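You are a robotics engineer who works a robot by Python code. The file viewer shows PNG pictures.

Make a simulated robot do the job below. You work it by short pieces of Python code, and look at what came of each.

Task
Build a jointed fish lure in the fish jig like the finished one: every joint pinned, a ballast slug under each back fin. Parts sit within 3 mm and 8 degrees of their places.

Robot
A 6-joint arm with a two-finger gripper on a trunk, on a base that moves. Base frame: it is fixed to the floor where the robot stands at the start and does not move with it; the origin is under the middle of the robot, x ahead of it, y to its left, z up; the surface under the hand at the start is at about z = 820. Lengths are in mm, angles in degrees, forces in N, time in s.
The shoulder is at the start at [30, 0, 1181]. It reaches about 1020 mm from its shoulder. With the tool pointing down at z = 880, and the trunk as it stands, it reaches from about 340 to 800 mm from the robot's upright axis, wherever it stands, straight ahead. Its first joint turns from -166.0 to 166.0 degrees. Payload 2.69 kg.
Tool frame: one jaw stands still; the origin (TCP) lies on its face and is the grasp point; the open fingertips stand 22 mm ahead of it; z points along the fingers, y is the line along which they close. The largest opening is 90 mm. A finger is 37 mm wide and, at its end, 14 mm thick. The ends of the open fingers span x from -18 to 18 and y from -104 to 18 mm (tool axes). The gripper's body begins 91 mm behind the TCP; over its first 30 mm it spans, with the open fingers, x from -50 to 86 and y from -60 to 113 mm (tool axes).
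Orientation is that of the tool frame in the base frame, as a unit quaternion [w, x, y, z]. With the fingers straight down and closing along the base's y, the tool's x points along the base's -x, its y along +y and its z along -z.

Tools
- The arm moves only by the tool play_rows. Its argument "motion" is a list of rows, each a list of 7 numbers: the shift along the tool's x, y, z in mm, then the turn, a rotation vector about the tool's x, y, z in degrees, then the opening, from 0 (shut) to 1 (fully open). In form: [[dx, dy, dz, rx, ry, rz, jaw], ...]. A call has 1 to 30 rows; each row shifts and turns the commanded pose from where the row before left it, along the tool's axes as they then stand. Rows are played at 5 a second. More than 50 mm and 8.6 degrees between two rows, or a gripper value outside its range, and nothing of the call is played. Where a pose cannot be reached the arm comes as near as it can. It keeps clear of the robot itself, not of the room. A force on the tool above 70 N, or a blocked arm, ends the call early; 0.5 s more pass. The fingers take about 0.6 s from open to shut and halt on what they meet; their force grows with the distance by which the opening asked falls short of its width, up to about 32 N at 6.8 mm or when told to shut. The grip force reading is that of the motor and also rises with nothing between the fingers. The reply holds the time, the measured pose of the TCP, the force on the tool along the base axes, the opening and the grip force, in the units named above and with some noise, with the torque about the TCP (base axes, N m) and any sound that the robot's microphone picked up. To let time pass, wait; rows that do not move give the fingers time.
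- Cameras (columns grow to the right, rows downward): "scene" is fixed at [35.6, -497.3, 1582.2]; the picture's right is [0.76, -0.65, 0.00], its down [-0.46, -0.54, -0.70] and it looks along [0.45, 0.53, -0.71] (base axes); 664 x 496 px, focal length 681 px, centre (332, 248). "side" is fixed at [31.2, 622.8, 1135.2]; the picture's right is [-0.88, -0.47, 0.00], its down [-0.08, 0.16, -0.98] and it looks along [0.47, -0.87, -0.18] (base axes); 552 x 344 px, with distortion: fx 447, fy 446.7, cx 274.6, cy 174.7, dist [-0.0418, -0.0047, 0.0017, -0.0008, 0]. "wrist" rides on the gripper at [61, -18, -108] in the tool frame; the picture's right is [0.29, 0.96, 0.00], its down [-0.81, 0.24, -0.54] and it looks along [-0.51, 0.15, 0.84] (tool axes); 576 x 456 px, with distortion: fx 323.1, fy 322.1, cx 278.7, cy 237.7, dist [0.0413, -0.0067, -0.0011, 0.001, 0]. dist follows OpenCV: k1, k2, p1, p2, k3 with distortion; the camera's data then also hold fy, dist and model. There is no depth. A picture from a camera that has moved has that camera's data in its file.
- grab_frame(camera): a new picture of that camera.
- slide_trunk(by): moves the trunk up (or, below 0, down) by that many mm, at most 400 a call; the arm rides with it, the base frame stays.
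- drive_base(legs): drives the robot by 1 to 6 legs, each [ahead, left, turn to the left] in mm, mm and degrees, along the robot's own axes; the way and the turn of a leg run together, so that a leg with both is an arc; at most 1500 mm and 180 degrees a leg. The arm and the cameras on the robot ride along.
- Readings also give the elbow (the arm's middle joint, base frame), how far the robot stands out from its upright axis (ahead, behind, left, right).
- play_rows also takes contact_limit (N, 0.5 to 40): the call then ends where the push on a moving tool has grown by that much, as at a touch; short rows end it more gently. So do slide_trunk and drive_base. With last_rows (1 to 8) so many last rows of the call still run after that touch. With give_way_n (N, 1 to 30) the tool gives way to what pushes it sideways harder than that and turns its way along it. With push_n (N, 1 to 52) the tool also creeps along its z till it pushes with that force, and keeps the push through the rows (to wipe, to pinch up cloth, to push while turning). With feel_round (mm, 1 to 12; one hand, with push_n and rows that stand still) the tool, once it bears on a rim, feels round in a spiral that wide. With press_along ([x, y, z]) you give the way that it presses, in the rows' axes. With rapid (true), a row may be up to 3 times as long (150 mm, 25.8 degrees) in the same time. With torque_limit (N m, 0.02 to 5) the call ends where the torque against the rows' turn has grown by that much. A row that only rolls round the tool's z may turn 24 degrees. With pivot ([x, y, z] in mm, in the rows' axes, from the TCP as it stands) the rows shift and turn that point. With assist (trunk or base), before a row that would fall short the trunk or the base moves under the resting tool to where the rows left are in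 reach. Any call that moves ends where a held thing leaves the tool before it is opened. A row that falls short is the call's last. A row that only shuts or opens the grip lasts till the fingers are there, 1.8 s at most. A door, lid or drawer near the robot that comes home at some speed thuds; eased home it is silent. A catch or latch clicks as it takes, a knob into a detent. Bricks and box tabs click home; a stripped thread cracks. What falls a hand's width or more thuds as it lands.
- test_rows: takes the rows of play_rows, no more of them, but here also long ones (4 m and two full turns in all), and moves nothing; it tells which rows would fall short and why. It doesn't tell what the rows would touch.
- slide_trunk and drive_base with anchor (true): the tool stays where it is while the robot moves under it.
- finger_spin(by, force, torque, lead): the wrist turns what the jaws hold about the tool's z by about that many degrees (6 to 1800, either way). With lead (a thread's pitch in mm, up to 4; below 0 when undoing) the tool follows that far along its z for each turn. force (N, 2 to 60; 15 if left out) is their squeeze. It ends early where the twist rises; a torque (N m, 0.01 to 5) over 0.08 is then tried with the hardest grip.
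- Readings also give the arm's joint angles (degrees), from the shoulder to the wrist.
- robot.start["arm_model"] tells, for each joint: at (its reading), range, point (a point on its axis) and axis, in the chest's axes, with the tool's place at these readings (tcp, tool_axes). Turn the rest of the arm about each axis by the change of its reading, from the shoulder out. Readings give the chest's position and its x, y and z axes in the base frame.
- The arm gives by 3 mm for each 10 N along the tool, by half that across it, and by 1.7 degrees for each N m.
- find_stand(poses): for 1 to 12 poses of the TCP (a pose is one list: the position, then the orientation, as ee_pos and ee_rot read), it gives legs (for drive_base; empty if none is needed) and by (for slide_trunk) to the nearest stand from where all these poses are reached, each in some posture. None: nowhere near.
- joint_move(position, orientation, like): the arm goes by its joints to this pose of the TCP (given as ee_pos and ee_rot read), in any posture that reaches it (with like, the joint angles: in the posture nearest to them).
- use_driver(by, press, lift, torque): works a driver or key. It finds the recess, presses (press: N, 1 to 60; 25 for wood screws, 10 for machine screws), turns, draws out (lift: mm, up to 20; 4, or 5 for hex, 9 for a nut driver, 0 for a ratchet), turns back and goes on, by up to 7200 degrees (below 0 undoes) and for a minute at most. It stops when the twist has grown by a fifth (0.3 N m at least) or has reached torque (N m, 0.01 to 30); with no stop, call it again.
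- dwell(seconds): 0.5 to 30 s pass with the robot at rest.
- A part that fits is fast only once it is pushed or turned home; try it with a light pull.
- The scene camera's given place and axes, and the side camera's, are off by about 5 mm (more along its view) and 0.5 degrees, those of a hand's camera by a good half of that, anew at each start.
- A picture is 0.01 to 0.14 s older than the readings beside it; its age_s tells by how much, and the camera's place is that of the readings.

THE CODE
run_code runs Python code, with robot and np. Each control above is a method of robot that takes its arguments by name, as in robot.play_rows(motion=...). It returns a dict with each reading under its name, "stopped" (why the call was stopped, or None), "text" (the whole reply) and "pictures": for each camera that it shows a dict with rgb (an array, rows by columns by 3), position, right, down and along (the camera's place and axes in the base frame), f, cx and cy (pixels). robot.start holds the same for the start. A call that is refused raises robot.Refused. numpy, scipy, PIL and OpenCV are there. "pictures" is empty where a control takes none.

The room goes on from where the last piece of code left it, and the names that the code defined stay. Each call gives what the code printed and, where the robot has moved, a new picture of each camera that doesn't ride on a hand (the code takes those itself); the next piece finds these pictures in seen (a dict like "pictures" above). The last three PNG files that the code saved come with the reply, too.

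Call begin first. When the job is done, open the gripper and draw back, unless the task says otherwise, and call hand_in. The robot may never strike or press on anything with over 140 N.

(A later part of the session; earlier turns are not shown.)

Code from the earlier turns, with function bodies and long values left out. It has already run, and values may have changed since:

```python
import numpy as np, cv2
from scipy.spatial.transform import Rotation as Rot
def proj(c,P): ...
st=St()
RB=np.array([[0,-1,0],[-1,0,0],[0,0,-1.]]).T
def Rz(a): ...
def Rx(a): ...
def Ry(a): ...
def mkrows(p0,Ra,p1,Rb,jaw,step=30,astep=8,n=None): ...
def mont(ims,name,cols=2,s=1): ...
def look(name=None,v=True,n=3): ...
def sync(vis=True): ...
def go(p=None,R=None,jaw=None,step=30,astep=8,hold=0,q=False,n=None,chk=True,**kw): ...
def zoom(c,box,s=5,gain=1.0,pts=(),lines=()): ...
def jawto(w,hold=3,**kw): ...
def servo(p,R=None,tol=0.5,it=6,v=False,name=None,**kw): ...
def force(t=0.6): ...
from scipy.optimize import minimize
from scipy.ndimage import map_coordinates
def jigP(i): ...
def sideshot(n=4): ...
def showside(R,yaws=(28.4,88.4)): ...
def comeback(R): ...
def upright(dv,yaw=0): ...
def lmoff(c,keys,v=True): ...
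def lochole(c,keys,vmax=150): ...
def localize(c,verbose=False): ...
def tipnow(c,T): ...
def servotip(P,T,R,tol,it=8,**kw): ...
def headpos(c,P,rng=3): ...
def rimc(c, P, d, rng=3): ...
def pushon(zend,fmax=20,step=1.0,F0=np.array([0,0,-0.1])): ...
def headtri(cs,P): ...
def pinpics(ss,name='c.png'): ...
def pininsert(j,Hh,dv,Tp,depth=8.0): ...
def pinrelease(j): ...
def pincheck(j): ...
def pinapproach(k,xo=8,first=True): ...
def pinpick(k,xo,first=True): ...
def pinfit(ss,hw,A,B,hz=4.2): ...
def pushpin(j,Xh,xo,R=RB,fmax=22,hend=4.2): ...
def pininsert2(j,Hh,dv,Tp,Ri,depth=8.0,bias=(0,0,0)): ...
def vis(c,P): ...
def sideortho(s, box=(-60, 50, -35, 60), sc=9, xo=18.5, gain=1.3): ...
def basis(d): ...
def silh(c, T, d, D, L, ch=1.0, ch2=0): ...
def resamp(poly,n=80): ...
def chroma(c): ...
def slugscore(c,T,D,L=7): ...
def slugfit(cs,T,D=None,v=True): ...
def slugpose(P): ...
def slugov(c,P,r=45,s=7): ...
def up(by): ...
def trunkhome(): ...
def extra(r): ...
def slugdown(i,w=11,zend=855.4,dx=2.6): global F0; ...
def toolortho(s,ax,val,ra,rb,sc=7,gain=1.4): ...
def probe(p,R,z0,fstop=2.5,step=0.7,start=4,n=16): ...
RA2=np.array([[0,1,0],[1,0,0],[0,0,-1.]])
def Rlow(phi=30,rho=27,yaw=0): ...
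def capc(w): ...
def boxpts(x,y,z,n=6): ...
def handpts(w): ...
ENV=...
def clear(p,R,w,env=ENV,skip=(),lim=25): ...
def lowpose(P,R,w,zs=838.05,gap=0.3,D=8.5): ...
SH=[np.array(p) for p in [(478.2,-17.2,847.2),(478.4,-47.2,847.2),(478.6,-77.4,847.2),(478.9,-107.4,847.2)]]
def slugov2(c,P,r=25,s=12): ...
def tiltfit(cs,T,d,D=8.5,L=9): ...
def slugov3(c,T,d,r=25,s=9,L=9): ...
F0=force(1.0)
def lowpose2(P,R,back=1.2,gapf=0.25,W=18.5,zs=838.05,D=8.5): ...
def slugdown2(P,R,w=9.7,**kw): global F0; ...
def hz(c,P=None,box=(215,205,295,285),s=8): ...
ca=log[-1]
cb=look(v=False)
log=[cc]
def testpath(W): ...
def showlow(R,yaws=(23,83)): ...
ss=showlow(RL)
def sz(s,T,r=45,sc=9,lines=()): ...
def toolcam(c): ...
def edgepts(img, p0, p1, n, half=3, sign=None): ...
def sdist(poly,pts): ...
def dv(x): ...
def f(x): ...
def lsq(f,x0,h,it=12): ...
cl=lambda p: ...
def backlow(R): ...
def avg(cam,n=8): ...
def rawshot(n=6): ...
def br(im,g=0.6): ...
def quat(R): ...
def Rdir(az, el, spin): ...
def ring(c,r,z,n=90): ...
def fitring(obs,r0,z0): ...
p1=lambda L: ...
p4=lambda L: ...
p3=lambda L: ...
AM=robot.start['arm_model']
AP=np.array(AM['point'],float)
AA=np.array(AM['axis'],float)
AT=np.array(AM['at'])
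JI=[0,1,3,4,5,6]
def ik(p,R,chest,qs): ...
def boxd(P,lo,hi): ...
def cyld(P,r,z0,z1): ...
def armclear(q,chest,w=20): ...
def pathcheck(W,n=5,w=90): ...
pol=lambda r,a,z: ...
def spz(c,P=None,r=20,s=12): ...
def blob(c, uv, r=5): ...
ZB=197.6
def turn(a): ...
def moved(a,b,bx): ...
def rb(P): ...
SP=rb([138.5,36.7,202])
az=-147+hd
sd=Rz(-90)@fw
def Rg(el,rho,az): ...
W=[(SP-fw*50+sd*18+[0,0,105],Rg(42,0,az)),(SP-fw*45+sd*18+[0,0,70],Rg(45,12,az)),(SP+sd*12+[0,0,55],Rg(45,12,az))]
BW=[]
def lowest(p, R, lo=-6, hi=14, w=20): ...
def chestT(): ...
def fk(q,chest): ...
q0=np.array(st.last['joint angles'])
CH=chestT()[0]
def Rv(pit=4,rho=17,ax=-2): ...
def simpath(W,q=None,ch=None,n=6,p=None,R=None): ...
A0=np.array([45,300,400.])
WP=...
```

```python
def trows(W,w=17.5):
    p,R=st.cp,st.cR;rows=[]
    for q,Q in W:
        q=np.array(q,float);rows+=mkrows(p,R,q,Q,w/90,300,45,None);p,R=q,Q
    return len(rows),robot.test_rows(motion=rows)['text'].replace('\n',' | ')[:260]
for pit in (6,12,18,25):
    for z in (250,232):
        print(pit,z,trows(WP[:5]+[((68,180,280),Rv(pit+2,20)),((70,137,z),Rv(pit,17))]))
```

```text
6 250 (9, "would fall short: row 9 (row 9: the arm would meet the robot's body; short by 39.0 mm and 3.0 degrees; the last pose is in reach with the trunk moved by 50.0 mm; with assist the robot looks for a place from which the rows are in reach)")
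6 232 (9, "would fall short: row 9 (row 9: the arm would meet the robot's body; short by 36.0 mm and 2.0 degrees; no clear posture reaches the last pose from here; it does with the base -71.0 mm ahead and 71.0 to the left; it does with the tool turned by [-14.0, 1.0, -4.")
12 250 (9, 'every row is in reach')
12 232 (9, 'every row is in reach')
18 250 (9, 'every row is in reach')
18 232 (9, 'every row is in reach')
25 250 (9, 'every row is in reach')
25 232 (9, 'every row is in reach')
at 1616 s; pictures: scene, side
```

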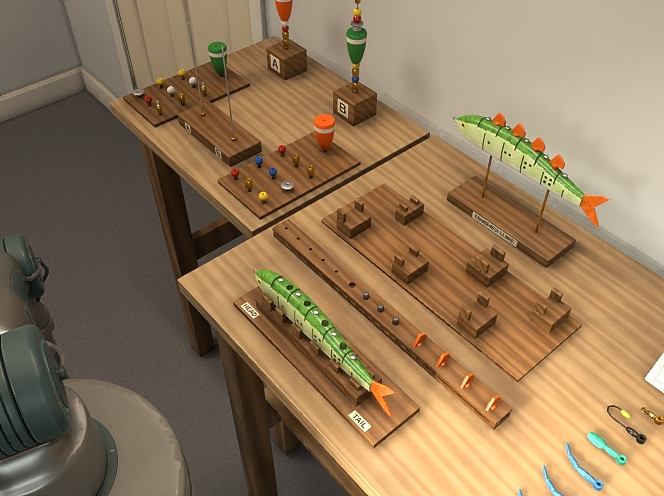

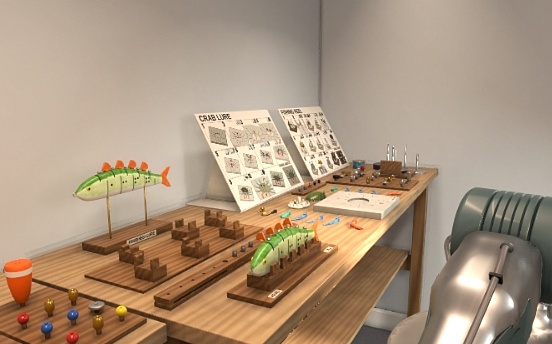

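```python
def shiftof(a,b,box):
    x0,y0,x1,y1=box
    def g(c):
        L=np.log(c['rgb'].astype(np.float32).mean(-1)+10);L=cv2.GaussianBlur(L,(0,0),0.7)-cv2.GaussianBlur(L,(0,0),2.5);return L
    A=g(a);B=g(b);Y,X=np.mgrid[y0:y1,x0:x1].astype(float);t=A[y0:y1,x0:x1]
    f=lambda s:-np.corrcoef(t.ravel(),map_coordinates(B,[Y+s[1],X+s[0]],order=3).ravel())[0,1]
    o=minimize(f,[0,0],method='Nelder-Mead',options=dict(xatol=.005,initial_simplex=[[0,0],[.5,0],[0,.5]]));return o.x.round(2),round(-o.fun,2)
seq=[cb]+log+[ss[0]['wr'],ss[1]['wr']]
for i,c in enumerate(seq): print(i,'jaw px',shiftof(seq[1],c,(185,188,255,240)),'fixed px',shiftof(seq[1],c,(275,215,300,290)))
mont([zoom(c,(232,228,272,268),12,1.8) for c in (log[0],log[5],log[-2],log[-1],ss[0]['wr'],ss[1]['wr'])],'creep1.png',3)
```

```text
0 jaw px (array([-0.  , -0.02]), np.float64(1.0)) fixed px (array([ 0.  , -0.01]), np.float64(1.0))
1 jaw px (array([0., 0.]), np.float64(1.0)) fixed px (array([0., 0.]), np.float64(1.0))
2 jaw px (array([ 0.01, -0.  ]), np.float64(1.0)) fixed px (array([ 0.  , -0.01]), np.float64(0.99))
3 jaw px (array([-0.02,  0.02]), np.float64(1.0)) fixed px (array([ 0.01, -0.01]), np.float64(0.99))
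4 jaw px (array([0.03, 0.01]), np.float64(0.99)) fixed px (array([ 0., -0.]), np.float64(0.98))
5 jaw px (array([0.03, 0.02]), np.float64(0.99)) fixed px (array([-0.  , -0.01]), np.float64(0.98))
6 jaw px (array([0.02, 0.04]), np.float64(0.99)) fixed px (array([-0.  , -0.01]), np.float64(0.98))
7 jaw px (array([0.07, 0.04]), np.float64(0.99)) fixed px (array([ 0.01, -0.01]), np.float64(0.97))
8 jaw px (array([0.05, 0.05]), np.float64(0.99)) fixed px (array([ 0.01, -0.  ]), np.float64(0.97))
9 jaw px (array([0.03, 0.08]), np.float64(0.98)) fixed px (array([0.01, 0.02]), np.float64(0.96))
10 jaw px (array([0.03, 0.09]), np.float64(0.98)) fixed px (array([-0.  ,  0.01]), np.float64(0.96))
11 jaw px (array([0.02, 0.11]), np.float64(0.98)) fixed px (array([0.01, 0.08]), np.float64(0.95))
12 jaw px (array([0.04, 0.13]), np.float64(0.97)) fixed px (array([0.01, 0.09]), np.float64(0.95))
13 jaw px (array([0.03, 0.17]), np.float64(0.96)) fixed px (array([-0. ,  0.1]), np.float64(0.95))
14 jaw px (array([0.32, 0.13]), np.float64(0.84)) fixed px (array([ 0.16, -0.41]), np.float64(0.92))
15 jaw px (array([-0.21,  0.55]), np.float64(0.52)) fixed px (array([0.01, 0.92]), np.float64(0.76))
at 1616 s; pictures: creep1.png
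```

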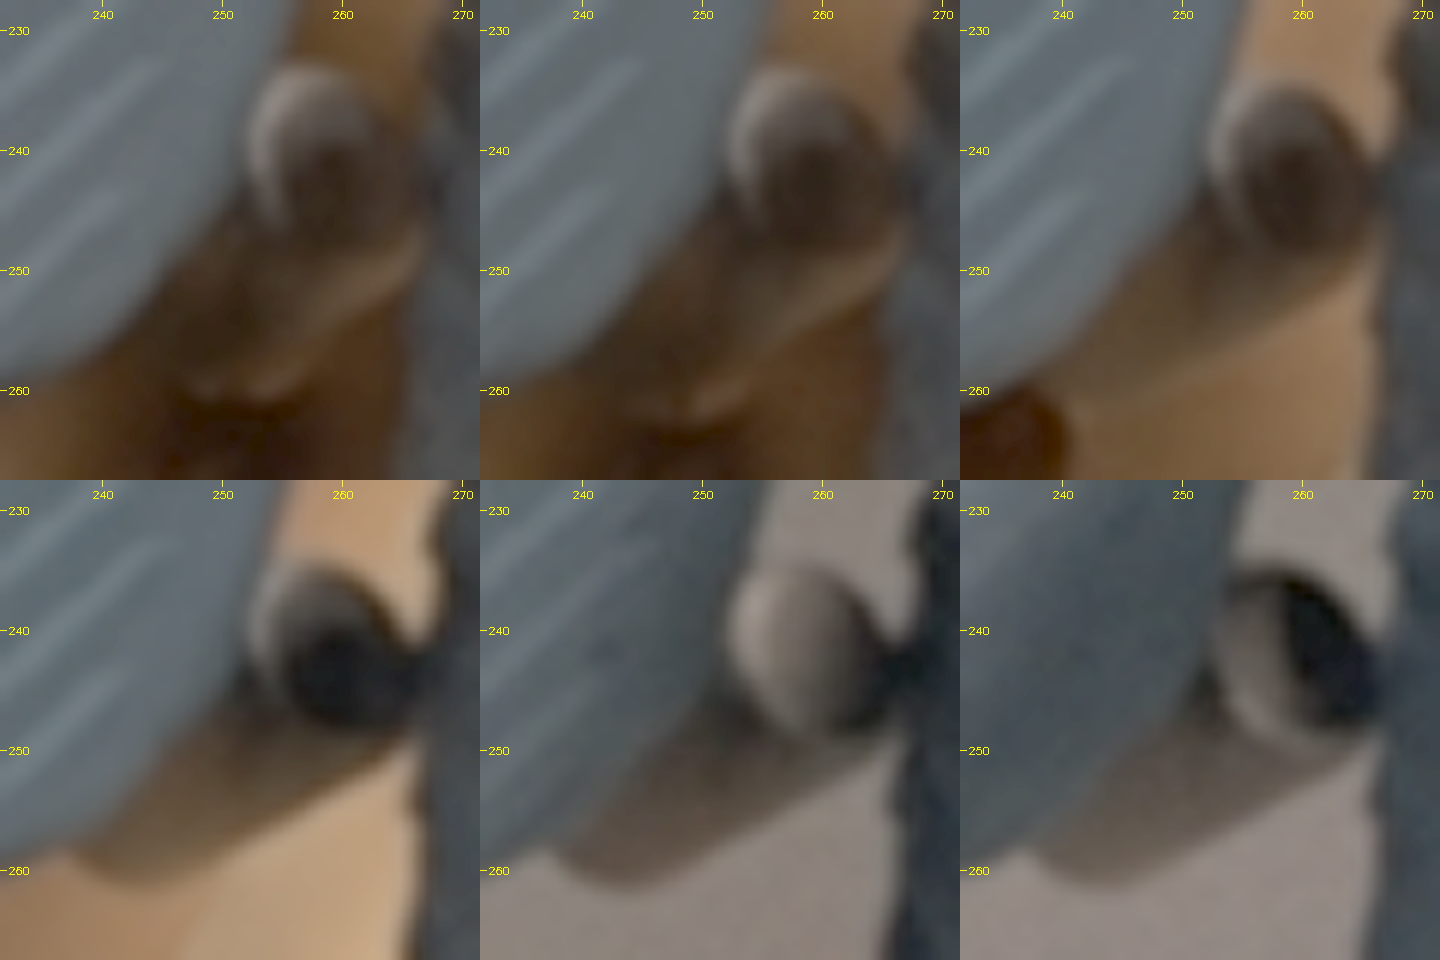

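```python
go(SP+sd*12+[0,0,110],q=True,step=10,contact_limit=6)
W=[((45,300,400),Rg(45,0,az)),(pol(420,80,560),Rdir(-100,55,0)),(pol(480,83,750),Rdir(-97,80,0)),(pol(470,80,1000),Rdir(-97,89.9,0))]
simpath(W)
for P,Q in W: go(P,Q,step=20,astep=5,q=True)
trunkhome();go([190,430,1100],q=True);go([290,300,1100],q=True);go([400,150,1060],Rz(-90)@RB,q=True);go([450,90,960],RB,q=True);print(st.last['joint angles'])
c=look();c=look()
```

```text
[ 45. 300. 400.] [-31.  87.   0.  93.  -2.  45.  -0.] e 0.0 min q5 27 dq 4 {}
   [ 73. 414. 560.] [-26.  64.   0.  99.   1.  52.   0.] e 0.0 min q5 45 dq 4 {}
   [ 58. 476. 750.] [-29.  34.   0. 113.   0.  43.   1.] e 0.0 min q5 43 dq 6 {}
   [  82.  463. 1000.] [-26.   7.   0. 108.   0.  65.  -1.] e 0.0 min q5 46 dq 5 {}
[46.9, 11.5, 0.0, 118.1, 0.1, 50.2, -81.6]
  loc n 26 47 56 sd [0.21 0.19 0.23] tcp [449.36  87.44 960.39] -cp [-0.64 -2.56  0.39] rot [-0.01 -0.06 -0.25]
  loc n 22 47 56 sd [0.21 0.19 0.23] tcp [449.28  87.43 960.25] -cp [-0.72 -2.57  0.25] rot [ 0.01 -0.06 -0.24]
at 1641 s; pictures: scene, side
```

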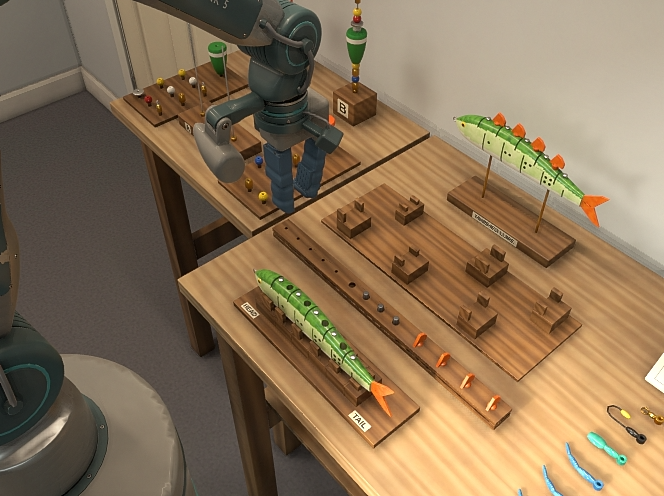

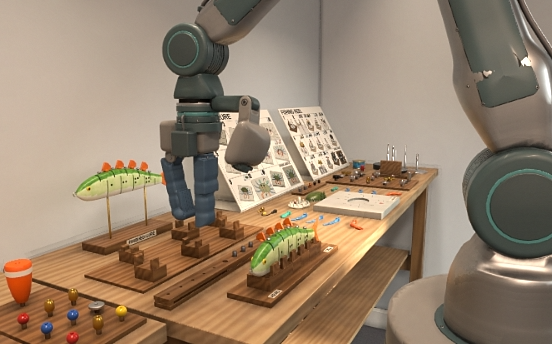

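```python
go([470,-15,980],RB,q=True);go(R=Rz(-90)@RB,q=True);go(R=RA2,q=True)
RL=Rlow(27,20,21);go([480,-20,950],RL,q=True,astep=6);print(st.last['joint angles']);sync();jawto(35,q=True)
cs=[servo(p,RL,tol=3) for p in [(485,-40,892),(485,-5,892),(485,25,895)]]
def slugxy(cs,P):
    cs=[c for c in cs if 25<proj(c,P)[0][1]<430]
    o=minimize(lambda x:-np.mean([slugscore(c,P+[x[0],x[1],0],8.3) for c in cs]),[0,0],method='Nelder-Mead',options=dict(xatol=.01,fatol=1e-6,initial_simplex=[[0,0],[.5,0],[0,.5]]));return P+[o.x[0],o.x[1],0]
for i in (1,2,3):
    try: SH[i]=slugxy(cs,SH[i]);print(SH[i])
    except Exception as e: print(i,e)
ENV.pop('fins');ENV.pop('slugs')
for k,y in enumerate((-152,-194,-236,-278)): ENV['fin%d'%k]=((468,492),(y-6,y+6),855.5)
log=slugdown2(SH[1],RL,w=11,back=1.8,gapf=0.35)
mont([hz(c,SH[1]) for c in (log[0],log[-3],log[-1])],'s2a.png',3)
```

```text
[82.6, 38.9, 0.0, 100.0, 45.4, 92.7, 8.8]
servo [484.11 -40.48 892.1 ] e [-0.89 -0.48  0.1 ] rot [-0.15  0.26  0.23] n 141 156 sd 0.15 it 0 F [0.07, 0.0, -0.38] w 34.9
servo [485.96  -4.98 892.  ] e [ 0.96  0.02 -0.  ] rot [-0.2   0.28  0.24] n 153 182 sd 0.15 it 0 F [0.21, 0.45, -0.16] w 34.9
servo [485.17  26.08 894.56] e [ 0.17  1.08 -0.44] rot [-0.2   0.29  0.24] n 138 195 sd 0.18 it 0 F [0.05, 0.68, 0.64] w 34.9
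[478.18 -47.67 847.2 ]
[478.18 -78.17 847.2 ]
[ 478.93 -108.02  847.2 ]
target [476.72 -48.45 862.86] {'rim': array([-15.61,  -0.15,   8.18]), 'wc': np.float64(7.7), 'hs': np.float64(8.41)} [('fixed', 'strip', 0.5), ('fixedback', 'strip', 7.2), ('moving', 'strip', 2.0), ('box', 'fin0', 6.8), ('blob', 'cradlewall', 4.4)]
servo [476.71 -48.84 875.32] e [-0.01 -0.39 -0.04] rot [0.1  0.12 0.27] n 115 145 sd 0.14 it 1 F [-0.02, 0.01, -0.17] w 10.5
  cmd 872.74 [-0.53 -0.83  9.92] [-0.52  0.1  -0.18] 10.5
  cmd 870.24 [-0.14 -0.34  7.69] [ 0.02  0.02 -0.32] 10.5
  cmd 867.74 [-0.53 -0.4   4.62] [-0.1   0.22 -0.27] 10.5
  cmd 865.24 [-0.46 -0.97  2.54] [ 0.17  0.13 -0.11] 10.5
  cmd 864.04 [-0.69 -0.91  1.03] [ 0.2  -0.23  0.11] 10.5
  cmd 863.54 [-0.64 -0.73  0.96] [-0.01  0.28 -0.04] 10.5
  cmd 863.04 [-0.39 -0.91  0.28] [-0.87  0.99  1.94] 10.5
at 1670 s; pictures: scene, side, s2a.png
```

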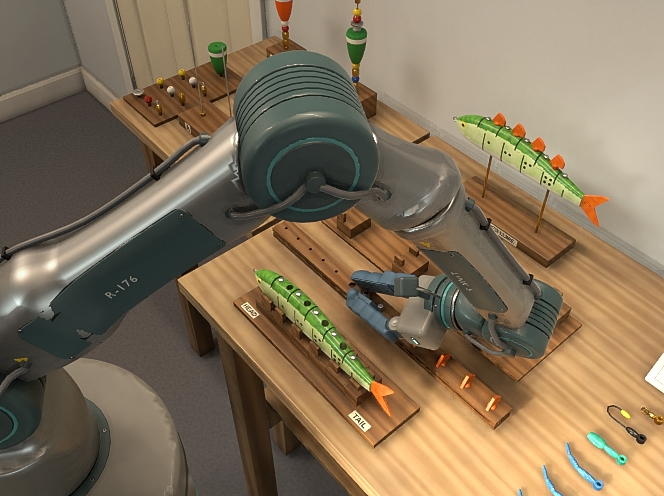

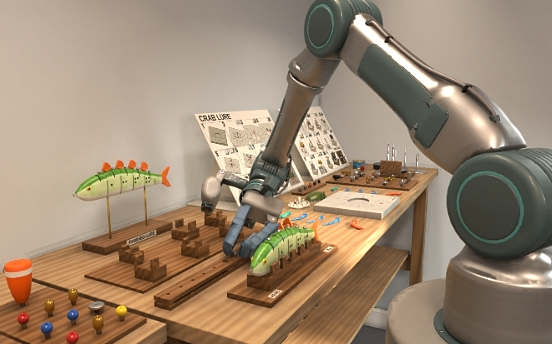

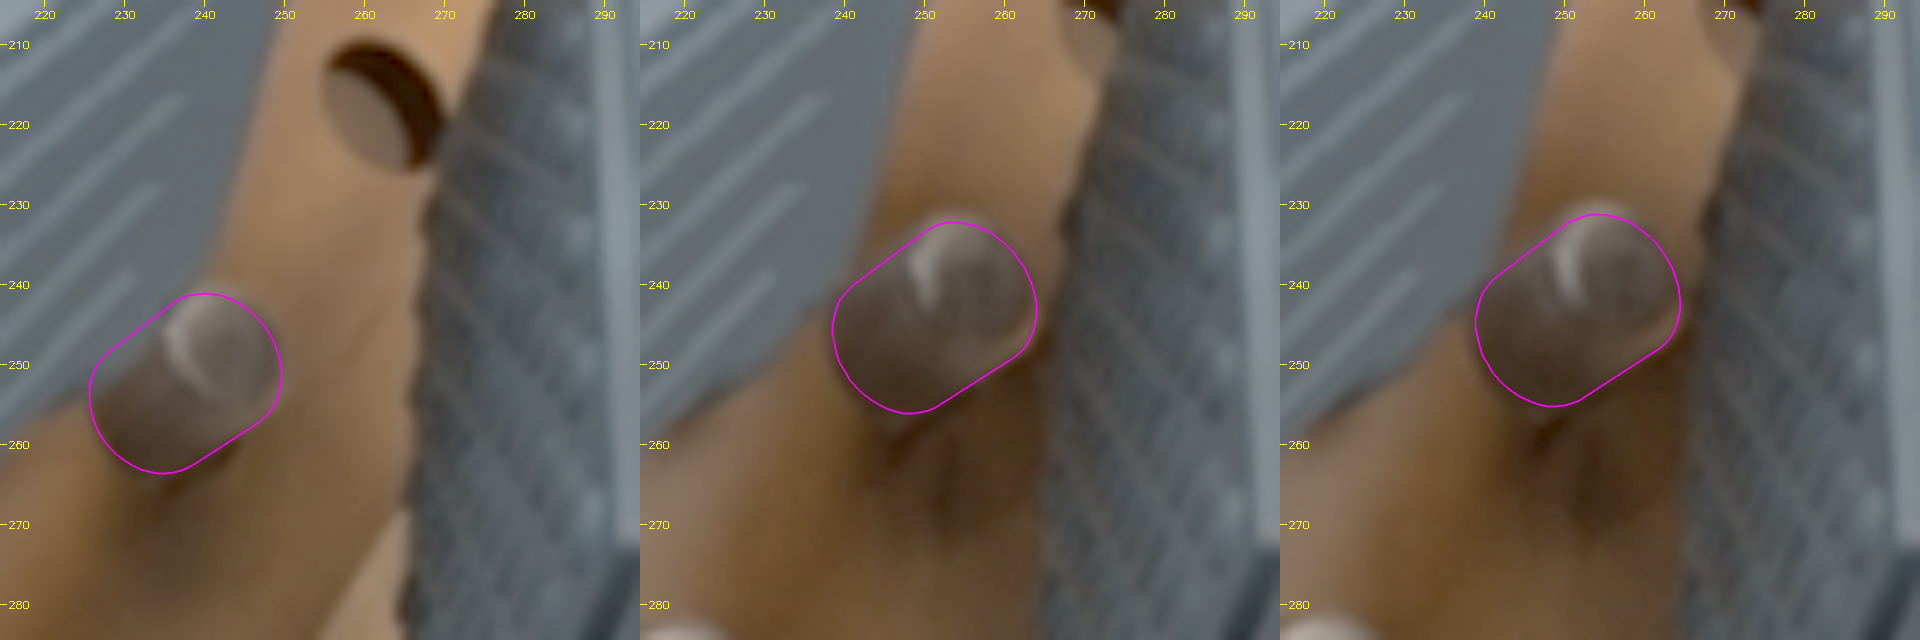

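```python
def jawpx(c):
    # edge of the bar's near end against the background, rows 182..192
    f=c['rgb'].astype(np.float32);s=cv2.GaussianBlur((f[...,2]-f[...,0])/(f.mean(-1)+10),(0,0),0.6);xs=np.arange(245,282,0.1);e=[]
    for y in range(182,193): e.append(xs[np.argmin(np.gradient(map_coordinates(s,[np.full_like(xs,y),xs],order=3)))])
    return round(float(np.mean(e)),2)
print('ref 11',jawpx(log[-1]),'first hold',jawpx(cb),'9.7',jawpx(ca))
ims=[]
for a in (7.7,7.2,6.8):
    jawto(a,hold=5,q=True);F=force(1.0)-F0;c=look(v=False);print(a,'w',st.last['gripper_width'],'g',st.last['grip_force'],'px',jawpx(c),F,c['tcp']);ims.append(hz(c,SH[1]))
    if st.last['grip_force']>3: break
    jawto(11,hold=4,q=True);c=look(v=False);print('   open',st.last['gripper_width'],jawpx(c))
mont(ims,'s2b.png',3)
```

```text
ref 11 254.28 first hold 266.13 9.7 258.85
7.7 w 7.1 g 0.2 px 263.85 [-0.26  0.09 -0.05] [476.99 -49.4  862.51]
   open 11.0 253.25
7.2 w 6.7 g 1.8 px 264.58 [0.14 0.3  0.6 ] [476.49 -49.64 863.2 ]
   open 10.9 254.63
6.8 w 6.6 g 1.8 px 265.01 [0.86 0.29 1.33] [476.42 -49.42 863.28]
   open 11.3 254.65
at 1681 s; pictures: scene, side, s2b.png
```

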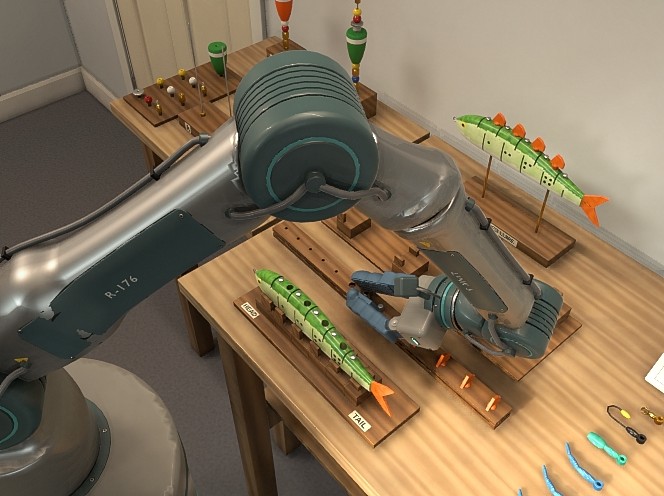

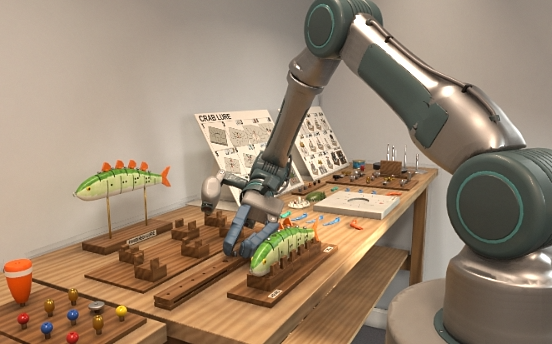

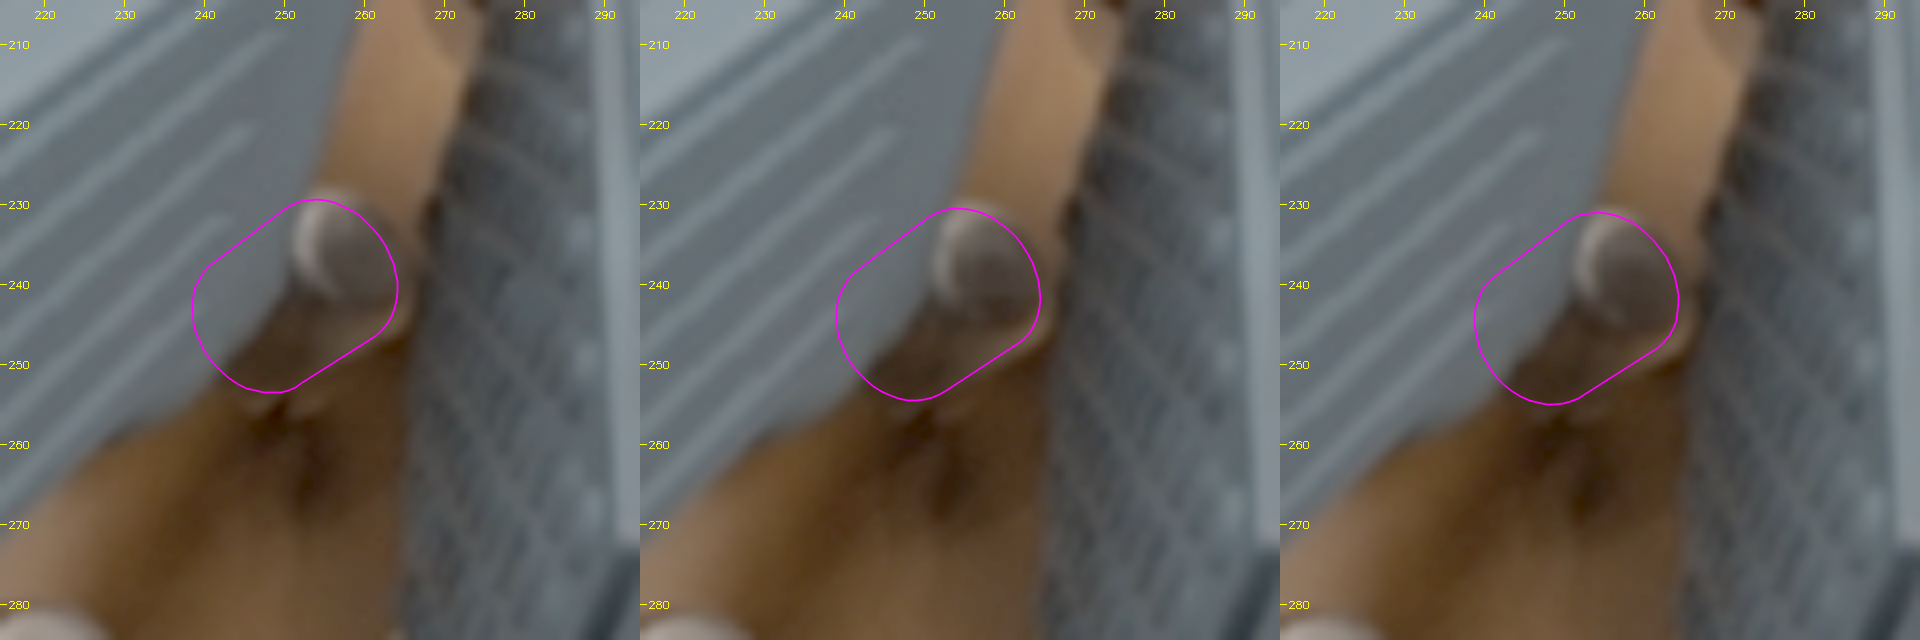

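```python
wpx=lambda c:round(7.7-(jawpx(c)-263.85)/2.5,2)
ims=[]
for a in (6.55,6.3,6.1):
    jawto(a,hold=5,q=True);g0=st.last['grip_force'];F=force(1.0)-F0;c=look(v=False);print(a,'w',st.last['gripper_width'],'g',g0,st.last['grip_force'],'wpx',wpx(c),F,c['tcp']);ims.append(hz(c,SH[1]))
    if st.last['grip_force']>15: break
    jawto(11,hold=4,q=True);c=look(v=False);print('   open',st.last['gripper_width'],wpx(c))
mont(ims,'s2c.png',3)
```

```text
6.55 w 6.5 g 1.8 1.8 wpx 6.86 [0.22 0.21 2.37] [476.47 -49.15 863.58]
   open 11.3 12.02
6.3 w 6.9 g 1.0 1.3 wpx 7.59 [0.08 0.49 0.53] [475.97 -49.29 863.07]
   open 11.4 11.79
6.1 w 6.8 g 2.6 1.9 wpx 7.4 [-0.14  0.3   0.59] [475.94 -49.14 862.85]
   open 10.6 11.17
at 1693 s; pictures: scene, side, s2c.png
```

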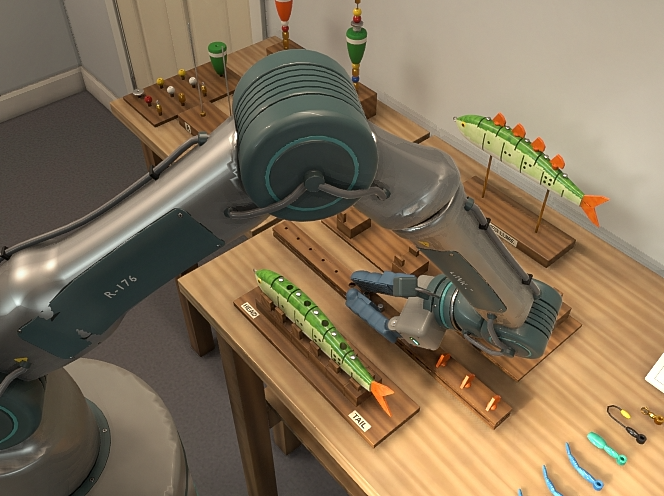

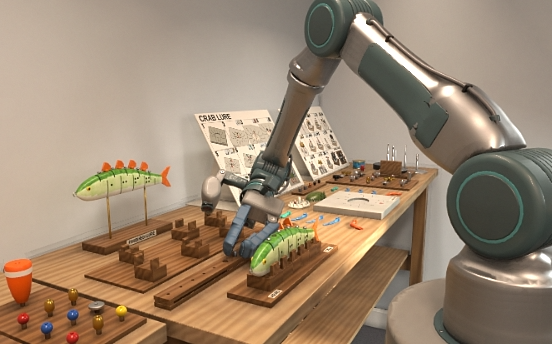

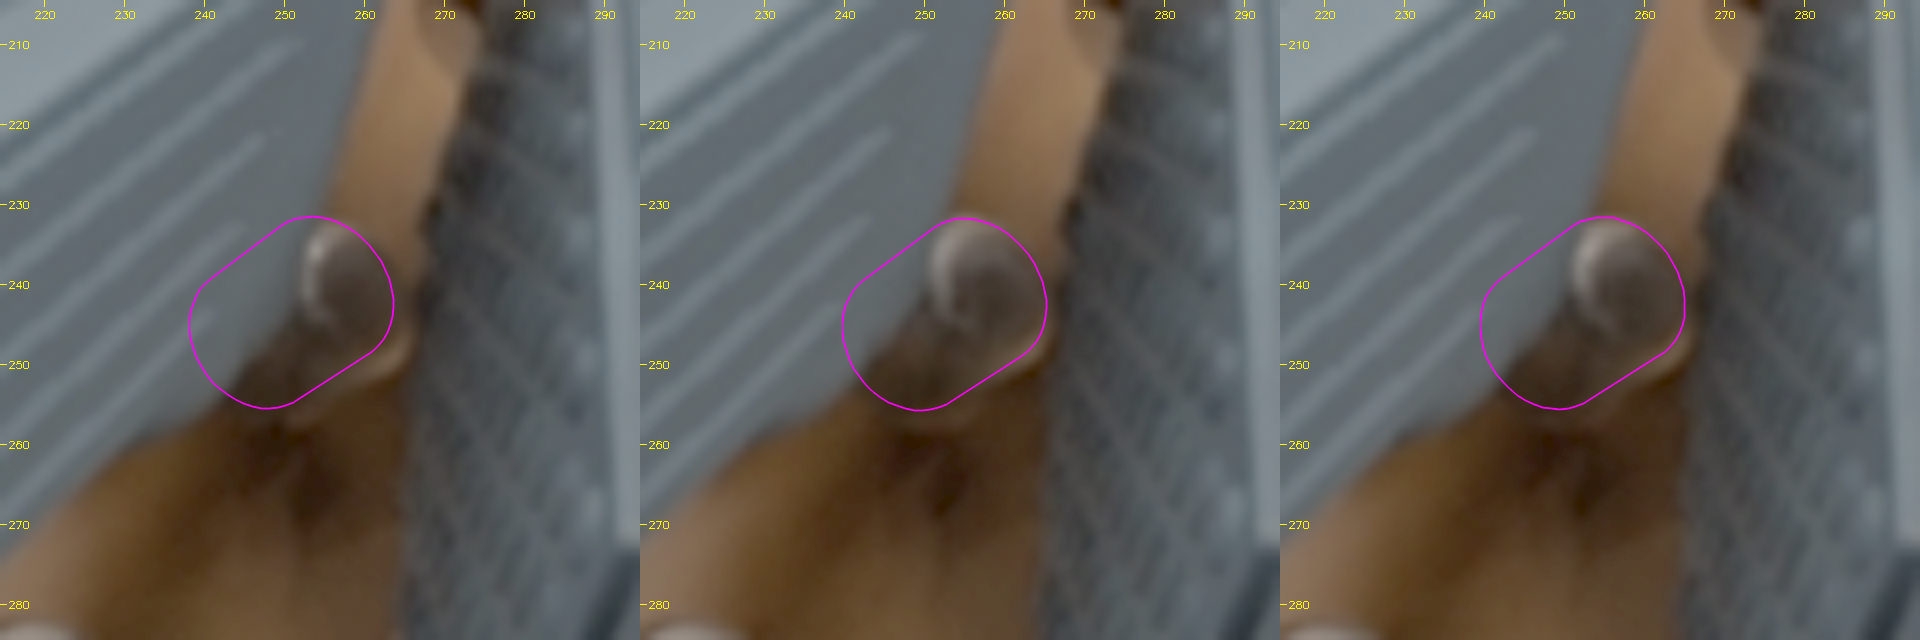

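```python
jawto(4.3,hold=5,q=True);g0=st.last['grip_force'];F=force(1.0)-F0;c=look(v=False);print('w',st.last['gripper_width'],'g',g0,st.last['grip_force'],'wpx',wpx(c),F,c['tcp']);cg=c
F=force(3.0)-F0;c=look(v=False);print('w',st.last['gripper_width'],'g',st.last['grip_force'],'wpx',wpx(c),F,c['tcp'])
mont([hz(cg,SH[1]),hz(c,SH[1])],'s2d.png',2)
```

```text
w 5.3 g 26.1 26.0 wpx 5.48 [2.18 1.92 1.85] [477.21 -48.63 863.32]
w 4.7 g 25.7 wpx 5.49 [2.06 2.24 2.16] [477.16 -48.65 863.38]
at 1699 s; pictures: scene, side, s2d.png
```

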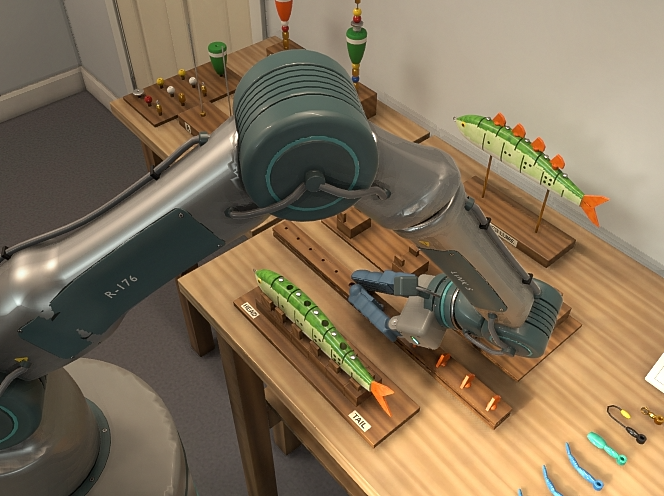

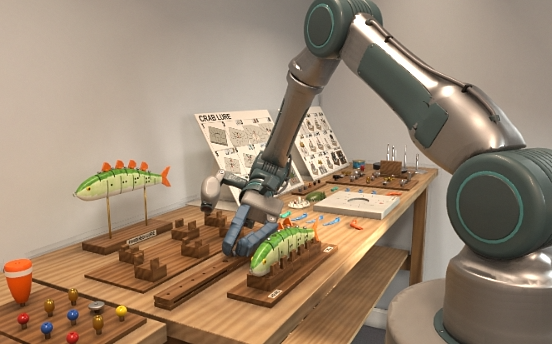

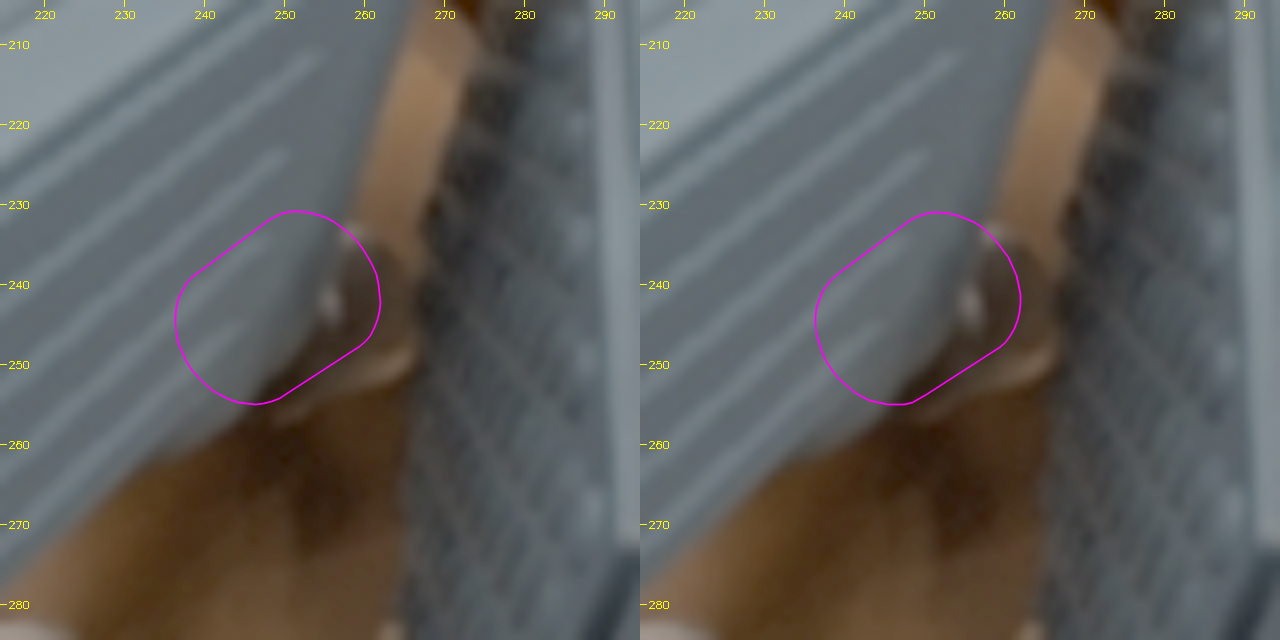

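```python
go(st.cp+[0.9,0.6,2.0],hold=2,q=True,n=3);F=force(1.0)-F0;c=look(v=False);print(F,c['tcp'],wpx(c),st.last['grip_force'])
def stress(n,amp=3.0):
    p0=st.cp.copy();R0_=st.cR.copy();piv=R0_@np.array([-22,-5,11.]);t0=st.last['time_s'];rec=[]
    for i in range(n):
        a=amp*(1 if i%2==0 else 0);Q=Rz(a)
        go(p0+piv-Q@piv,Q@R0_,hold=i%3,q=True)
        rec.append((st.last['gripper_width'],st.last['grip_force']))
        if st.last['grip_force']<12 and rec[0][1]>15: print('LET GO at call',i,st.last['time_s']-t0);break
    print('t',round(st.last['time_s']-t0),np.array(rec).T.round(1).tolist())
stress(30);c=look(v=False);print(force(1.0)-F0,wpx(c));mont([hz(c,SH[1])],'s2e.png',1)
```

```text
t 1700.2 p [478.2 -49.2 865.9] err [ 0.58 -1.16  0.76] rerr [-0.18 -0.05  0.19] F [0.6, 0.4, 1.5] w 3.9 g 0.1 stop stopped in row 5: the held thing left the tool; the commanded pose is now the measured one 
   >> ['stopped in row 5: the held thing left the tool; the commanded pose is now the measured one']
Traceback (most recent call last):
  File "code155", line 1, in <module>
    go(st.cp+[0.9,0.6,2.0],hold=2,q=True,n=3);F=force(1.0)-F0;c=look(v=False);print(F,c['tcp'],wpx(c),st.last['grip_force'])
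    ~~^^^^^^^^^^^^^^^^^^^^^^^^^^^^^^^^^^^^^^^
  File "code23", line 27, in go
    if 'contact_limit' not in kw: raise Short('stopped')
                                  ^^^^^^^^^^^^^^^^^^^^^^
Short: stopped
at 1700 s; pictures: scene, side
```

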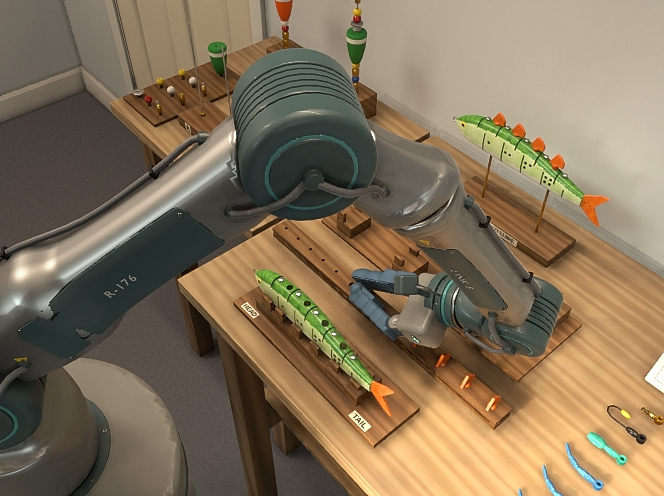

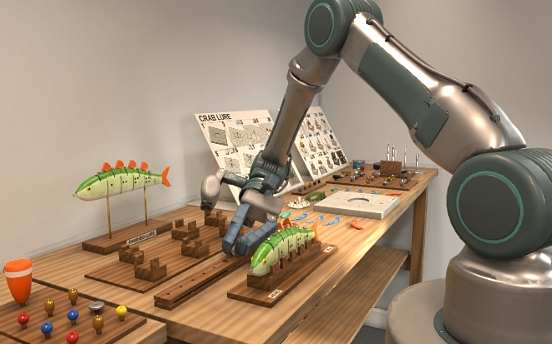

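```python
c0=look(v=False);up(14);sync();jawto(35,q=True)
cs=[servo(p,RL,tol=3) for p in [(485,-40,892),(485,-5,892),(485,25,895)]]
mont([hz(c0,SH[1],s=7)]+[slugov2(c,SH[1],r=30,s=9) for c in cs],'s2f.png',4)
```

```text
servo [485.47 -39.93 892.73] e [0.47 0.07 0.73] rot [-0.02  0.08  0.08] n 141 157 sd 0.14 it 0 F [0.1, 0.33, 0.66] w 34.5
servo [484.74  -4.   892.21] e [-0.26  1.    0.21] rot [0.02 0.13 0.12] n 144 188 sd 0.15 it 0 F [-0.06, 0.5, -0.11] w 34.5
servo [485.27  26.12 895.01] e [0.27 1.12 0.01] rot [-0.02  0.08  0.05] n 152 191 sd 0.18 it 0 F [0.27, 0.76, -0.31] w 34.5
at 1705 s; pictures: scene, side
```

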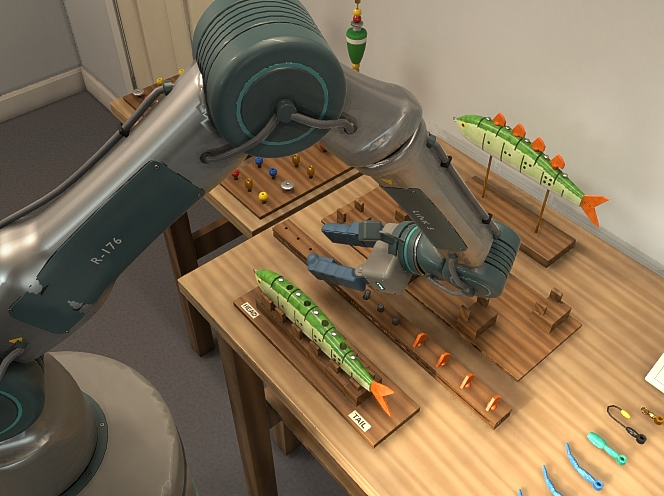

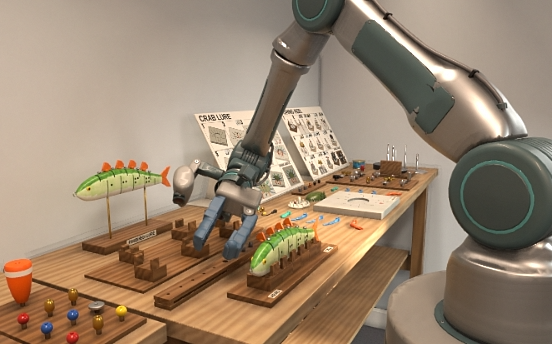

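```python
mont([hz(c0,SH[1],s=7)]+[slugov2(c,SH[1],r=30,s=9) for c in cs],'slug2_check.png',2)
```

```text
at 1705 s; pictures: slug2_check.png
```

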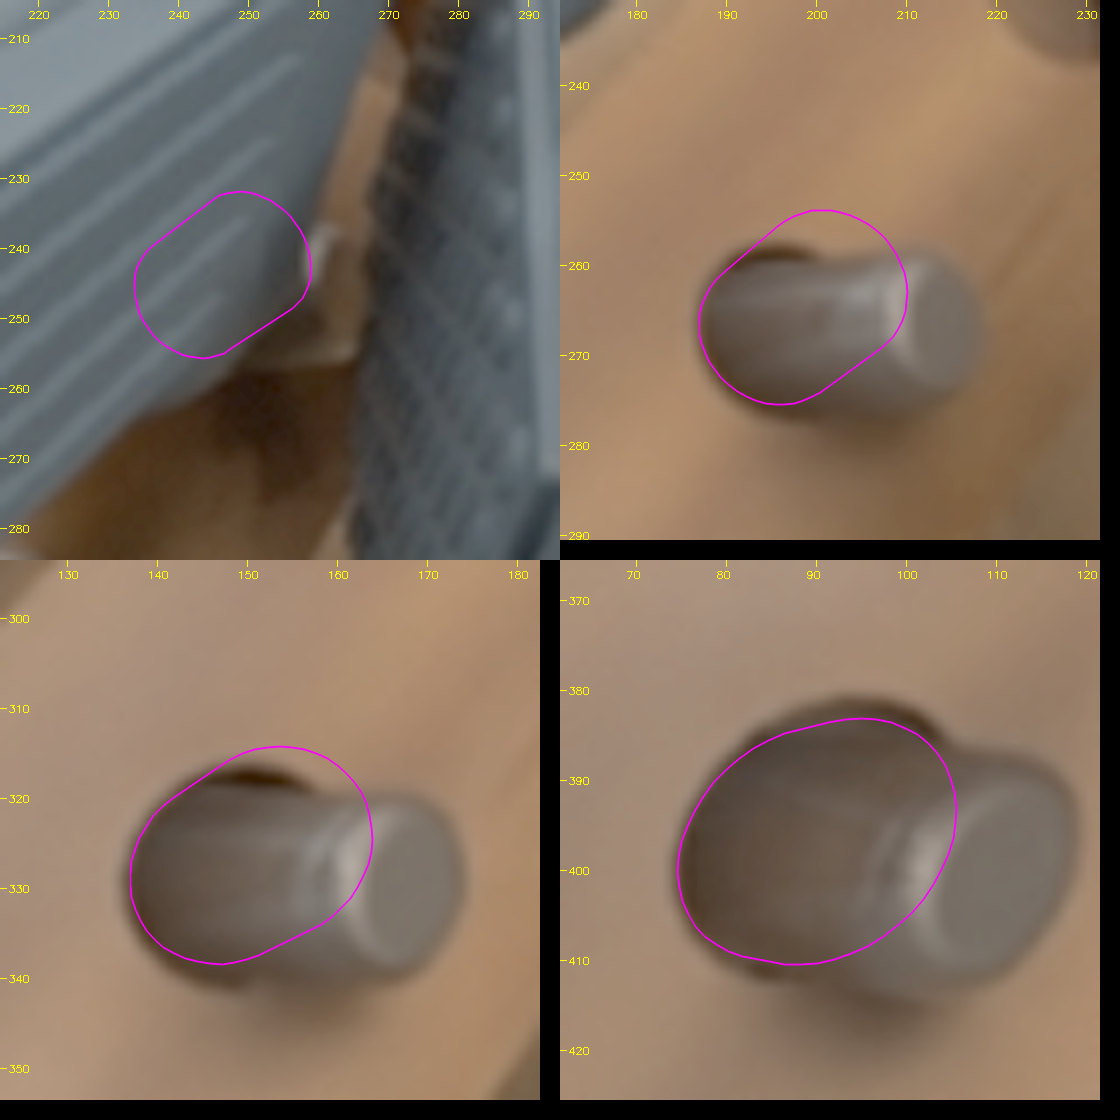

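```python
HC=[np.array(p) for p in [(478.5,-17.2,0),(478.6,-47.3,0),(478.75,-77.4,0),(478.9,-107.4,0)]]
def right(i,cs,guess=(5.5,-1,10.3)):
    T=HC[i]+[guess[0],guess[1],838+guess[2]];d=-np.array(guess)/np.linalg.norm(guess)
    for k in range(2): T,d,s_=tiltfit(cs,T,d)
    v=(T-HC[i])[:2];ang=np.degrees(np.arctan2(v[1],v[0]));print('top',T,'lean dir',ang,np.linalg.norm(v))
    go([st.cp[0],st.cp[1],955],q=True);go([492,HC[i][1],955],RA2,q=True,astep=6);sync();jawto(30,q=True)
    Rn=Rz(np.clip(ang,-20,20))@RA2;u=Rn[:,1];Hc=HC[i];p=Hc+u*13.5+[0,0,862.0];print(clear(p,Rn,30,lim=8))
    go(p+[0,0,30],Rn,q=True);c=servo(p+[0,0,14],Rn,tol=0.8);F0=force(1.0)
    for k in range(4): up(-3)
    c=servo(p,Rn,tol=0.8,contact_limit=3);log=[c]
    for dist in (10,8.0,6.5,5.0,4.0):
        go(Hc+u*dist+[0,0,862.0],n=4,hold=2,q=True,contact_limit=2.5);F=force(0.5)-F0;c=look(v=False);log.append(c);print(dist,round((c['tcp']-Hc)@u,2),F,st.last['stopped'])
        if np.linalg.norm(F)>1.5 or (c['tcp']-Hc)@u<4.4: break
    go(Hc+u*10+[0,0,862.0],n=4,hold=2,q=True);log.append(look(v=False));go(st.cp+[0,0,30],q=True);trunkhome()
    mont([slugov(c,Hc+[0,0,847.2],r=30,s=7) for c in log[-6:]],'right%d_%d.png'%(i,st.last['time_s']),3)
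right(1,cs)
```

```text
top [482.8  -46.67 847.11] lean dir 8.581804917772454 4.250119077991401
[('fixed', 'strip', 2.0)]
servo [492.24 -45.53 875.77] e [ 0.29 -0.25 -0.23] rot [-0.33 -0.06  0.04] n 23 17 sd 0.21 it 1 F [0.34, 0.19, -0.38] w 30.0
servo [492.27 -45.79 862.06] e [ 0.32 -0.5   0.06] rot [-0.36 -0.06  0.03] n 8 9 sd 0.4 it 0 F [-0.14, 0.29, -0.48] w 30.0
10 10.82 [-0.11  0.19  0.38] None
8.0 8.68 [-0.38 -0.01  0.1 ] None
6.5 6.67 [-0.55  0.13  0.15] None
5.0 5.25 [-0.11 -0.15  0.09] None
4.0 3.56 [-0.38 -0.04 -0.04] None
at 1731 s; pictures: scene, side, right1_1730.png
```

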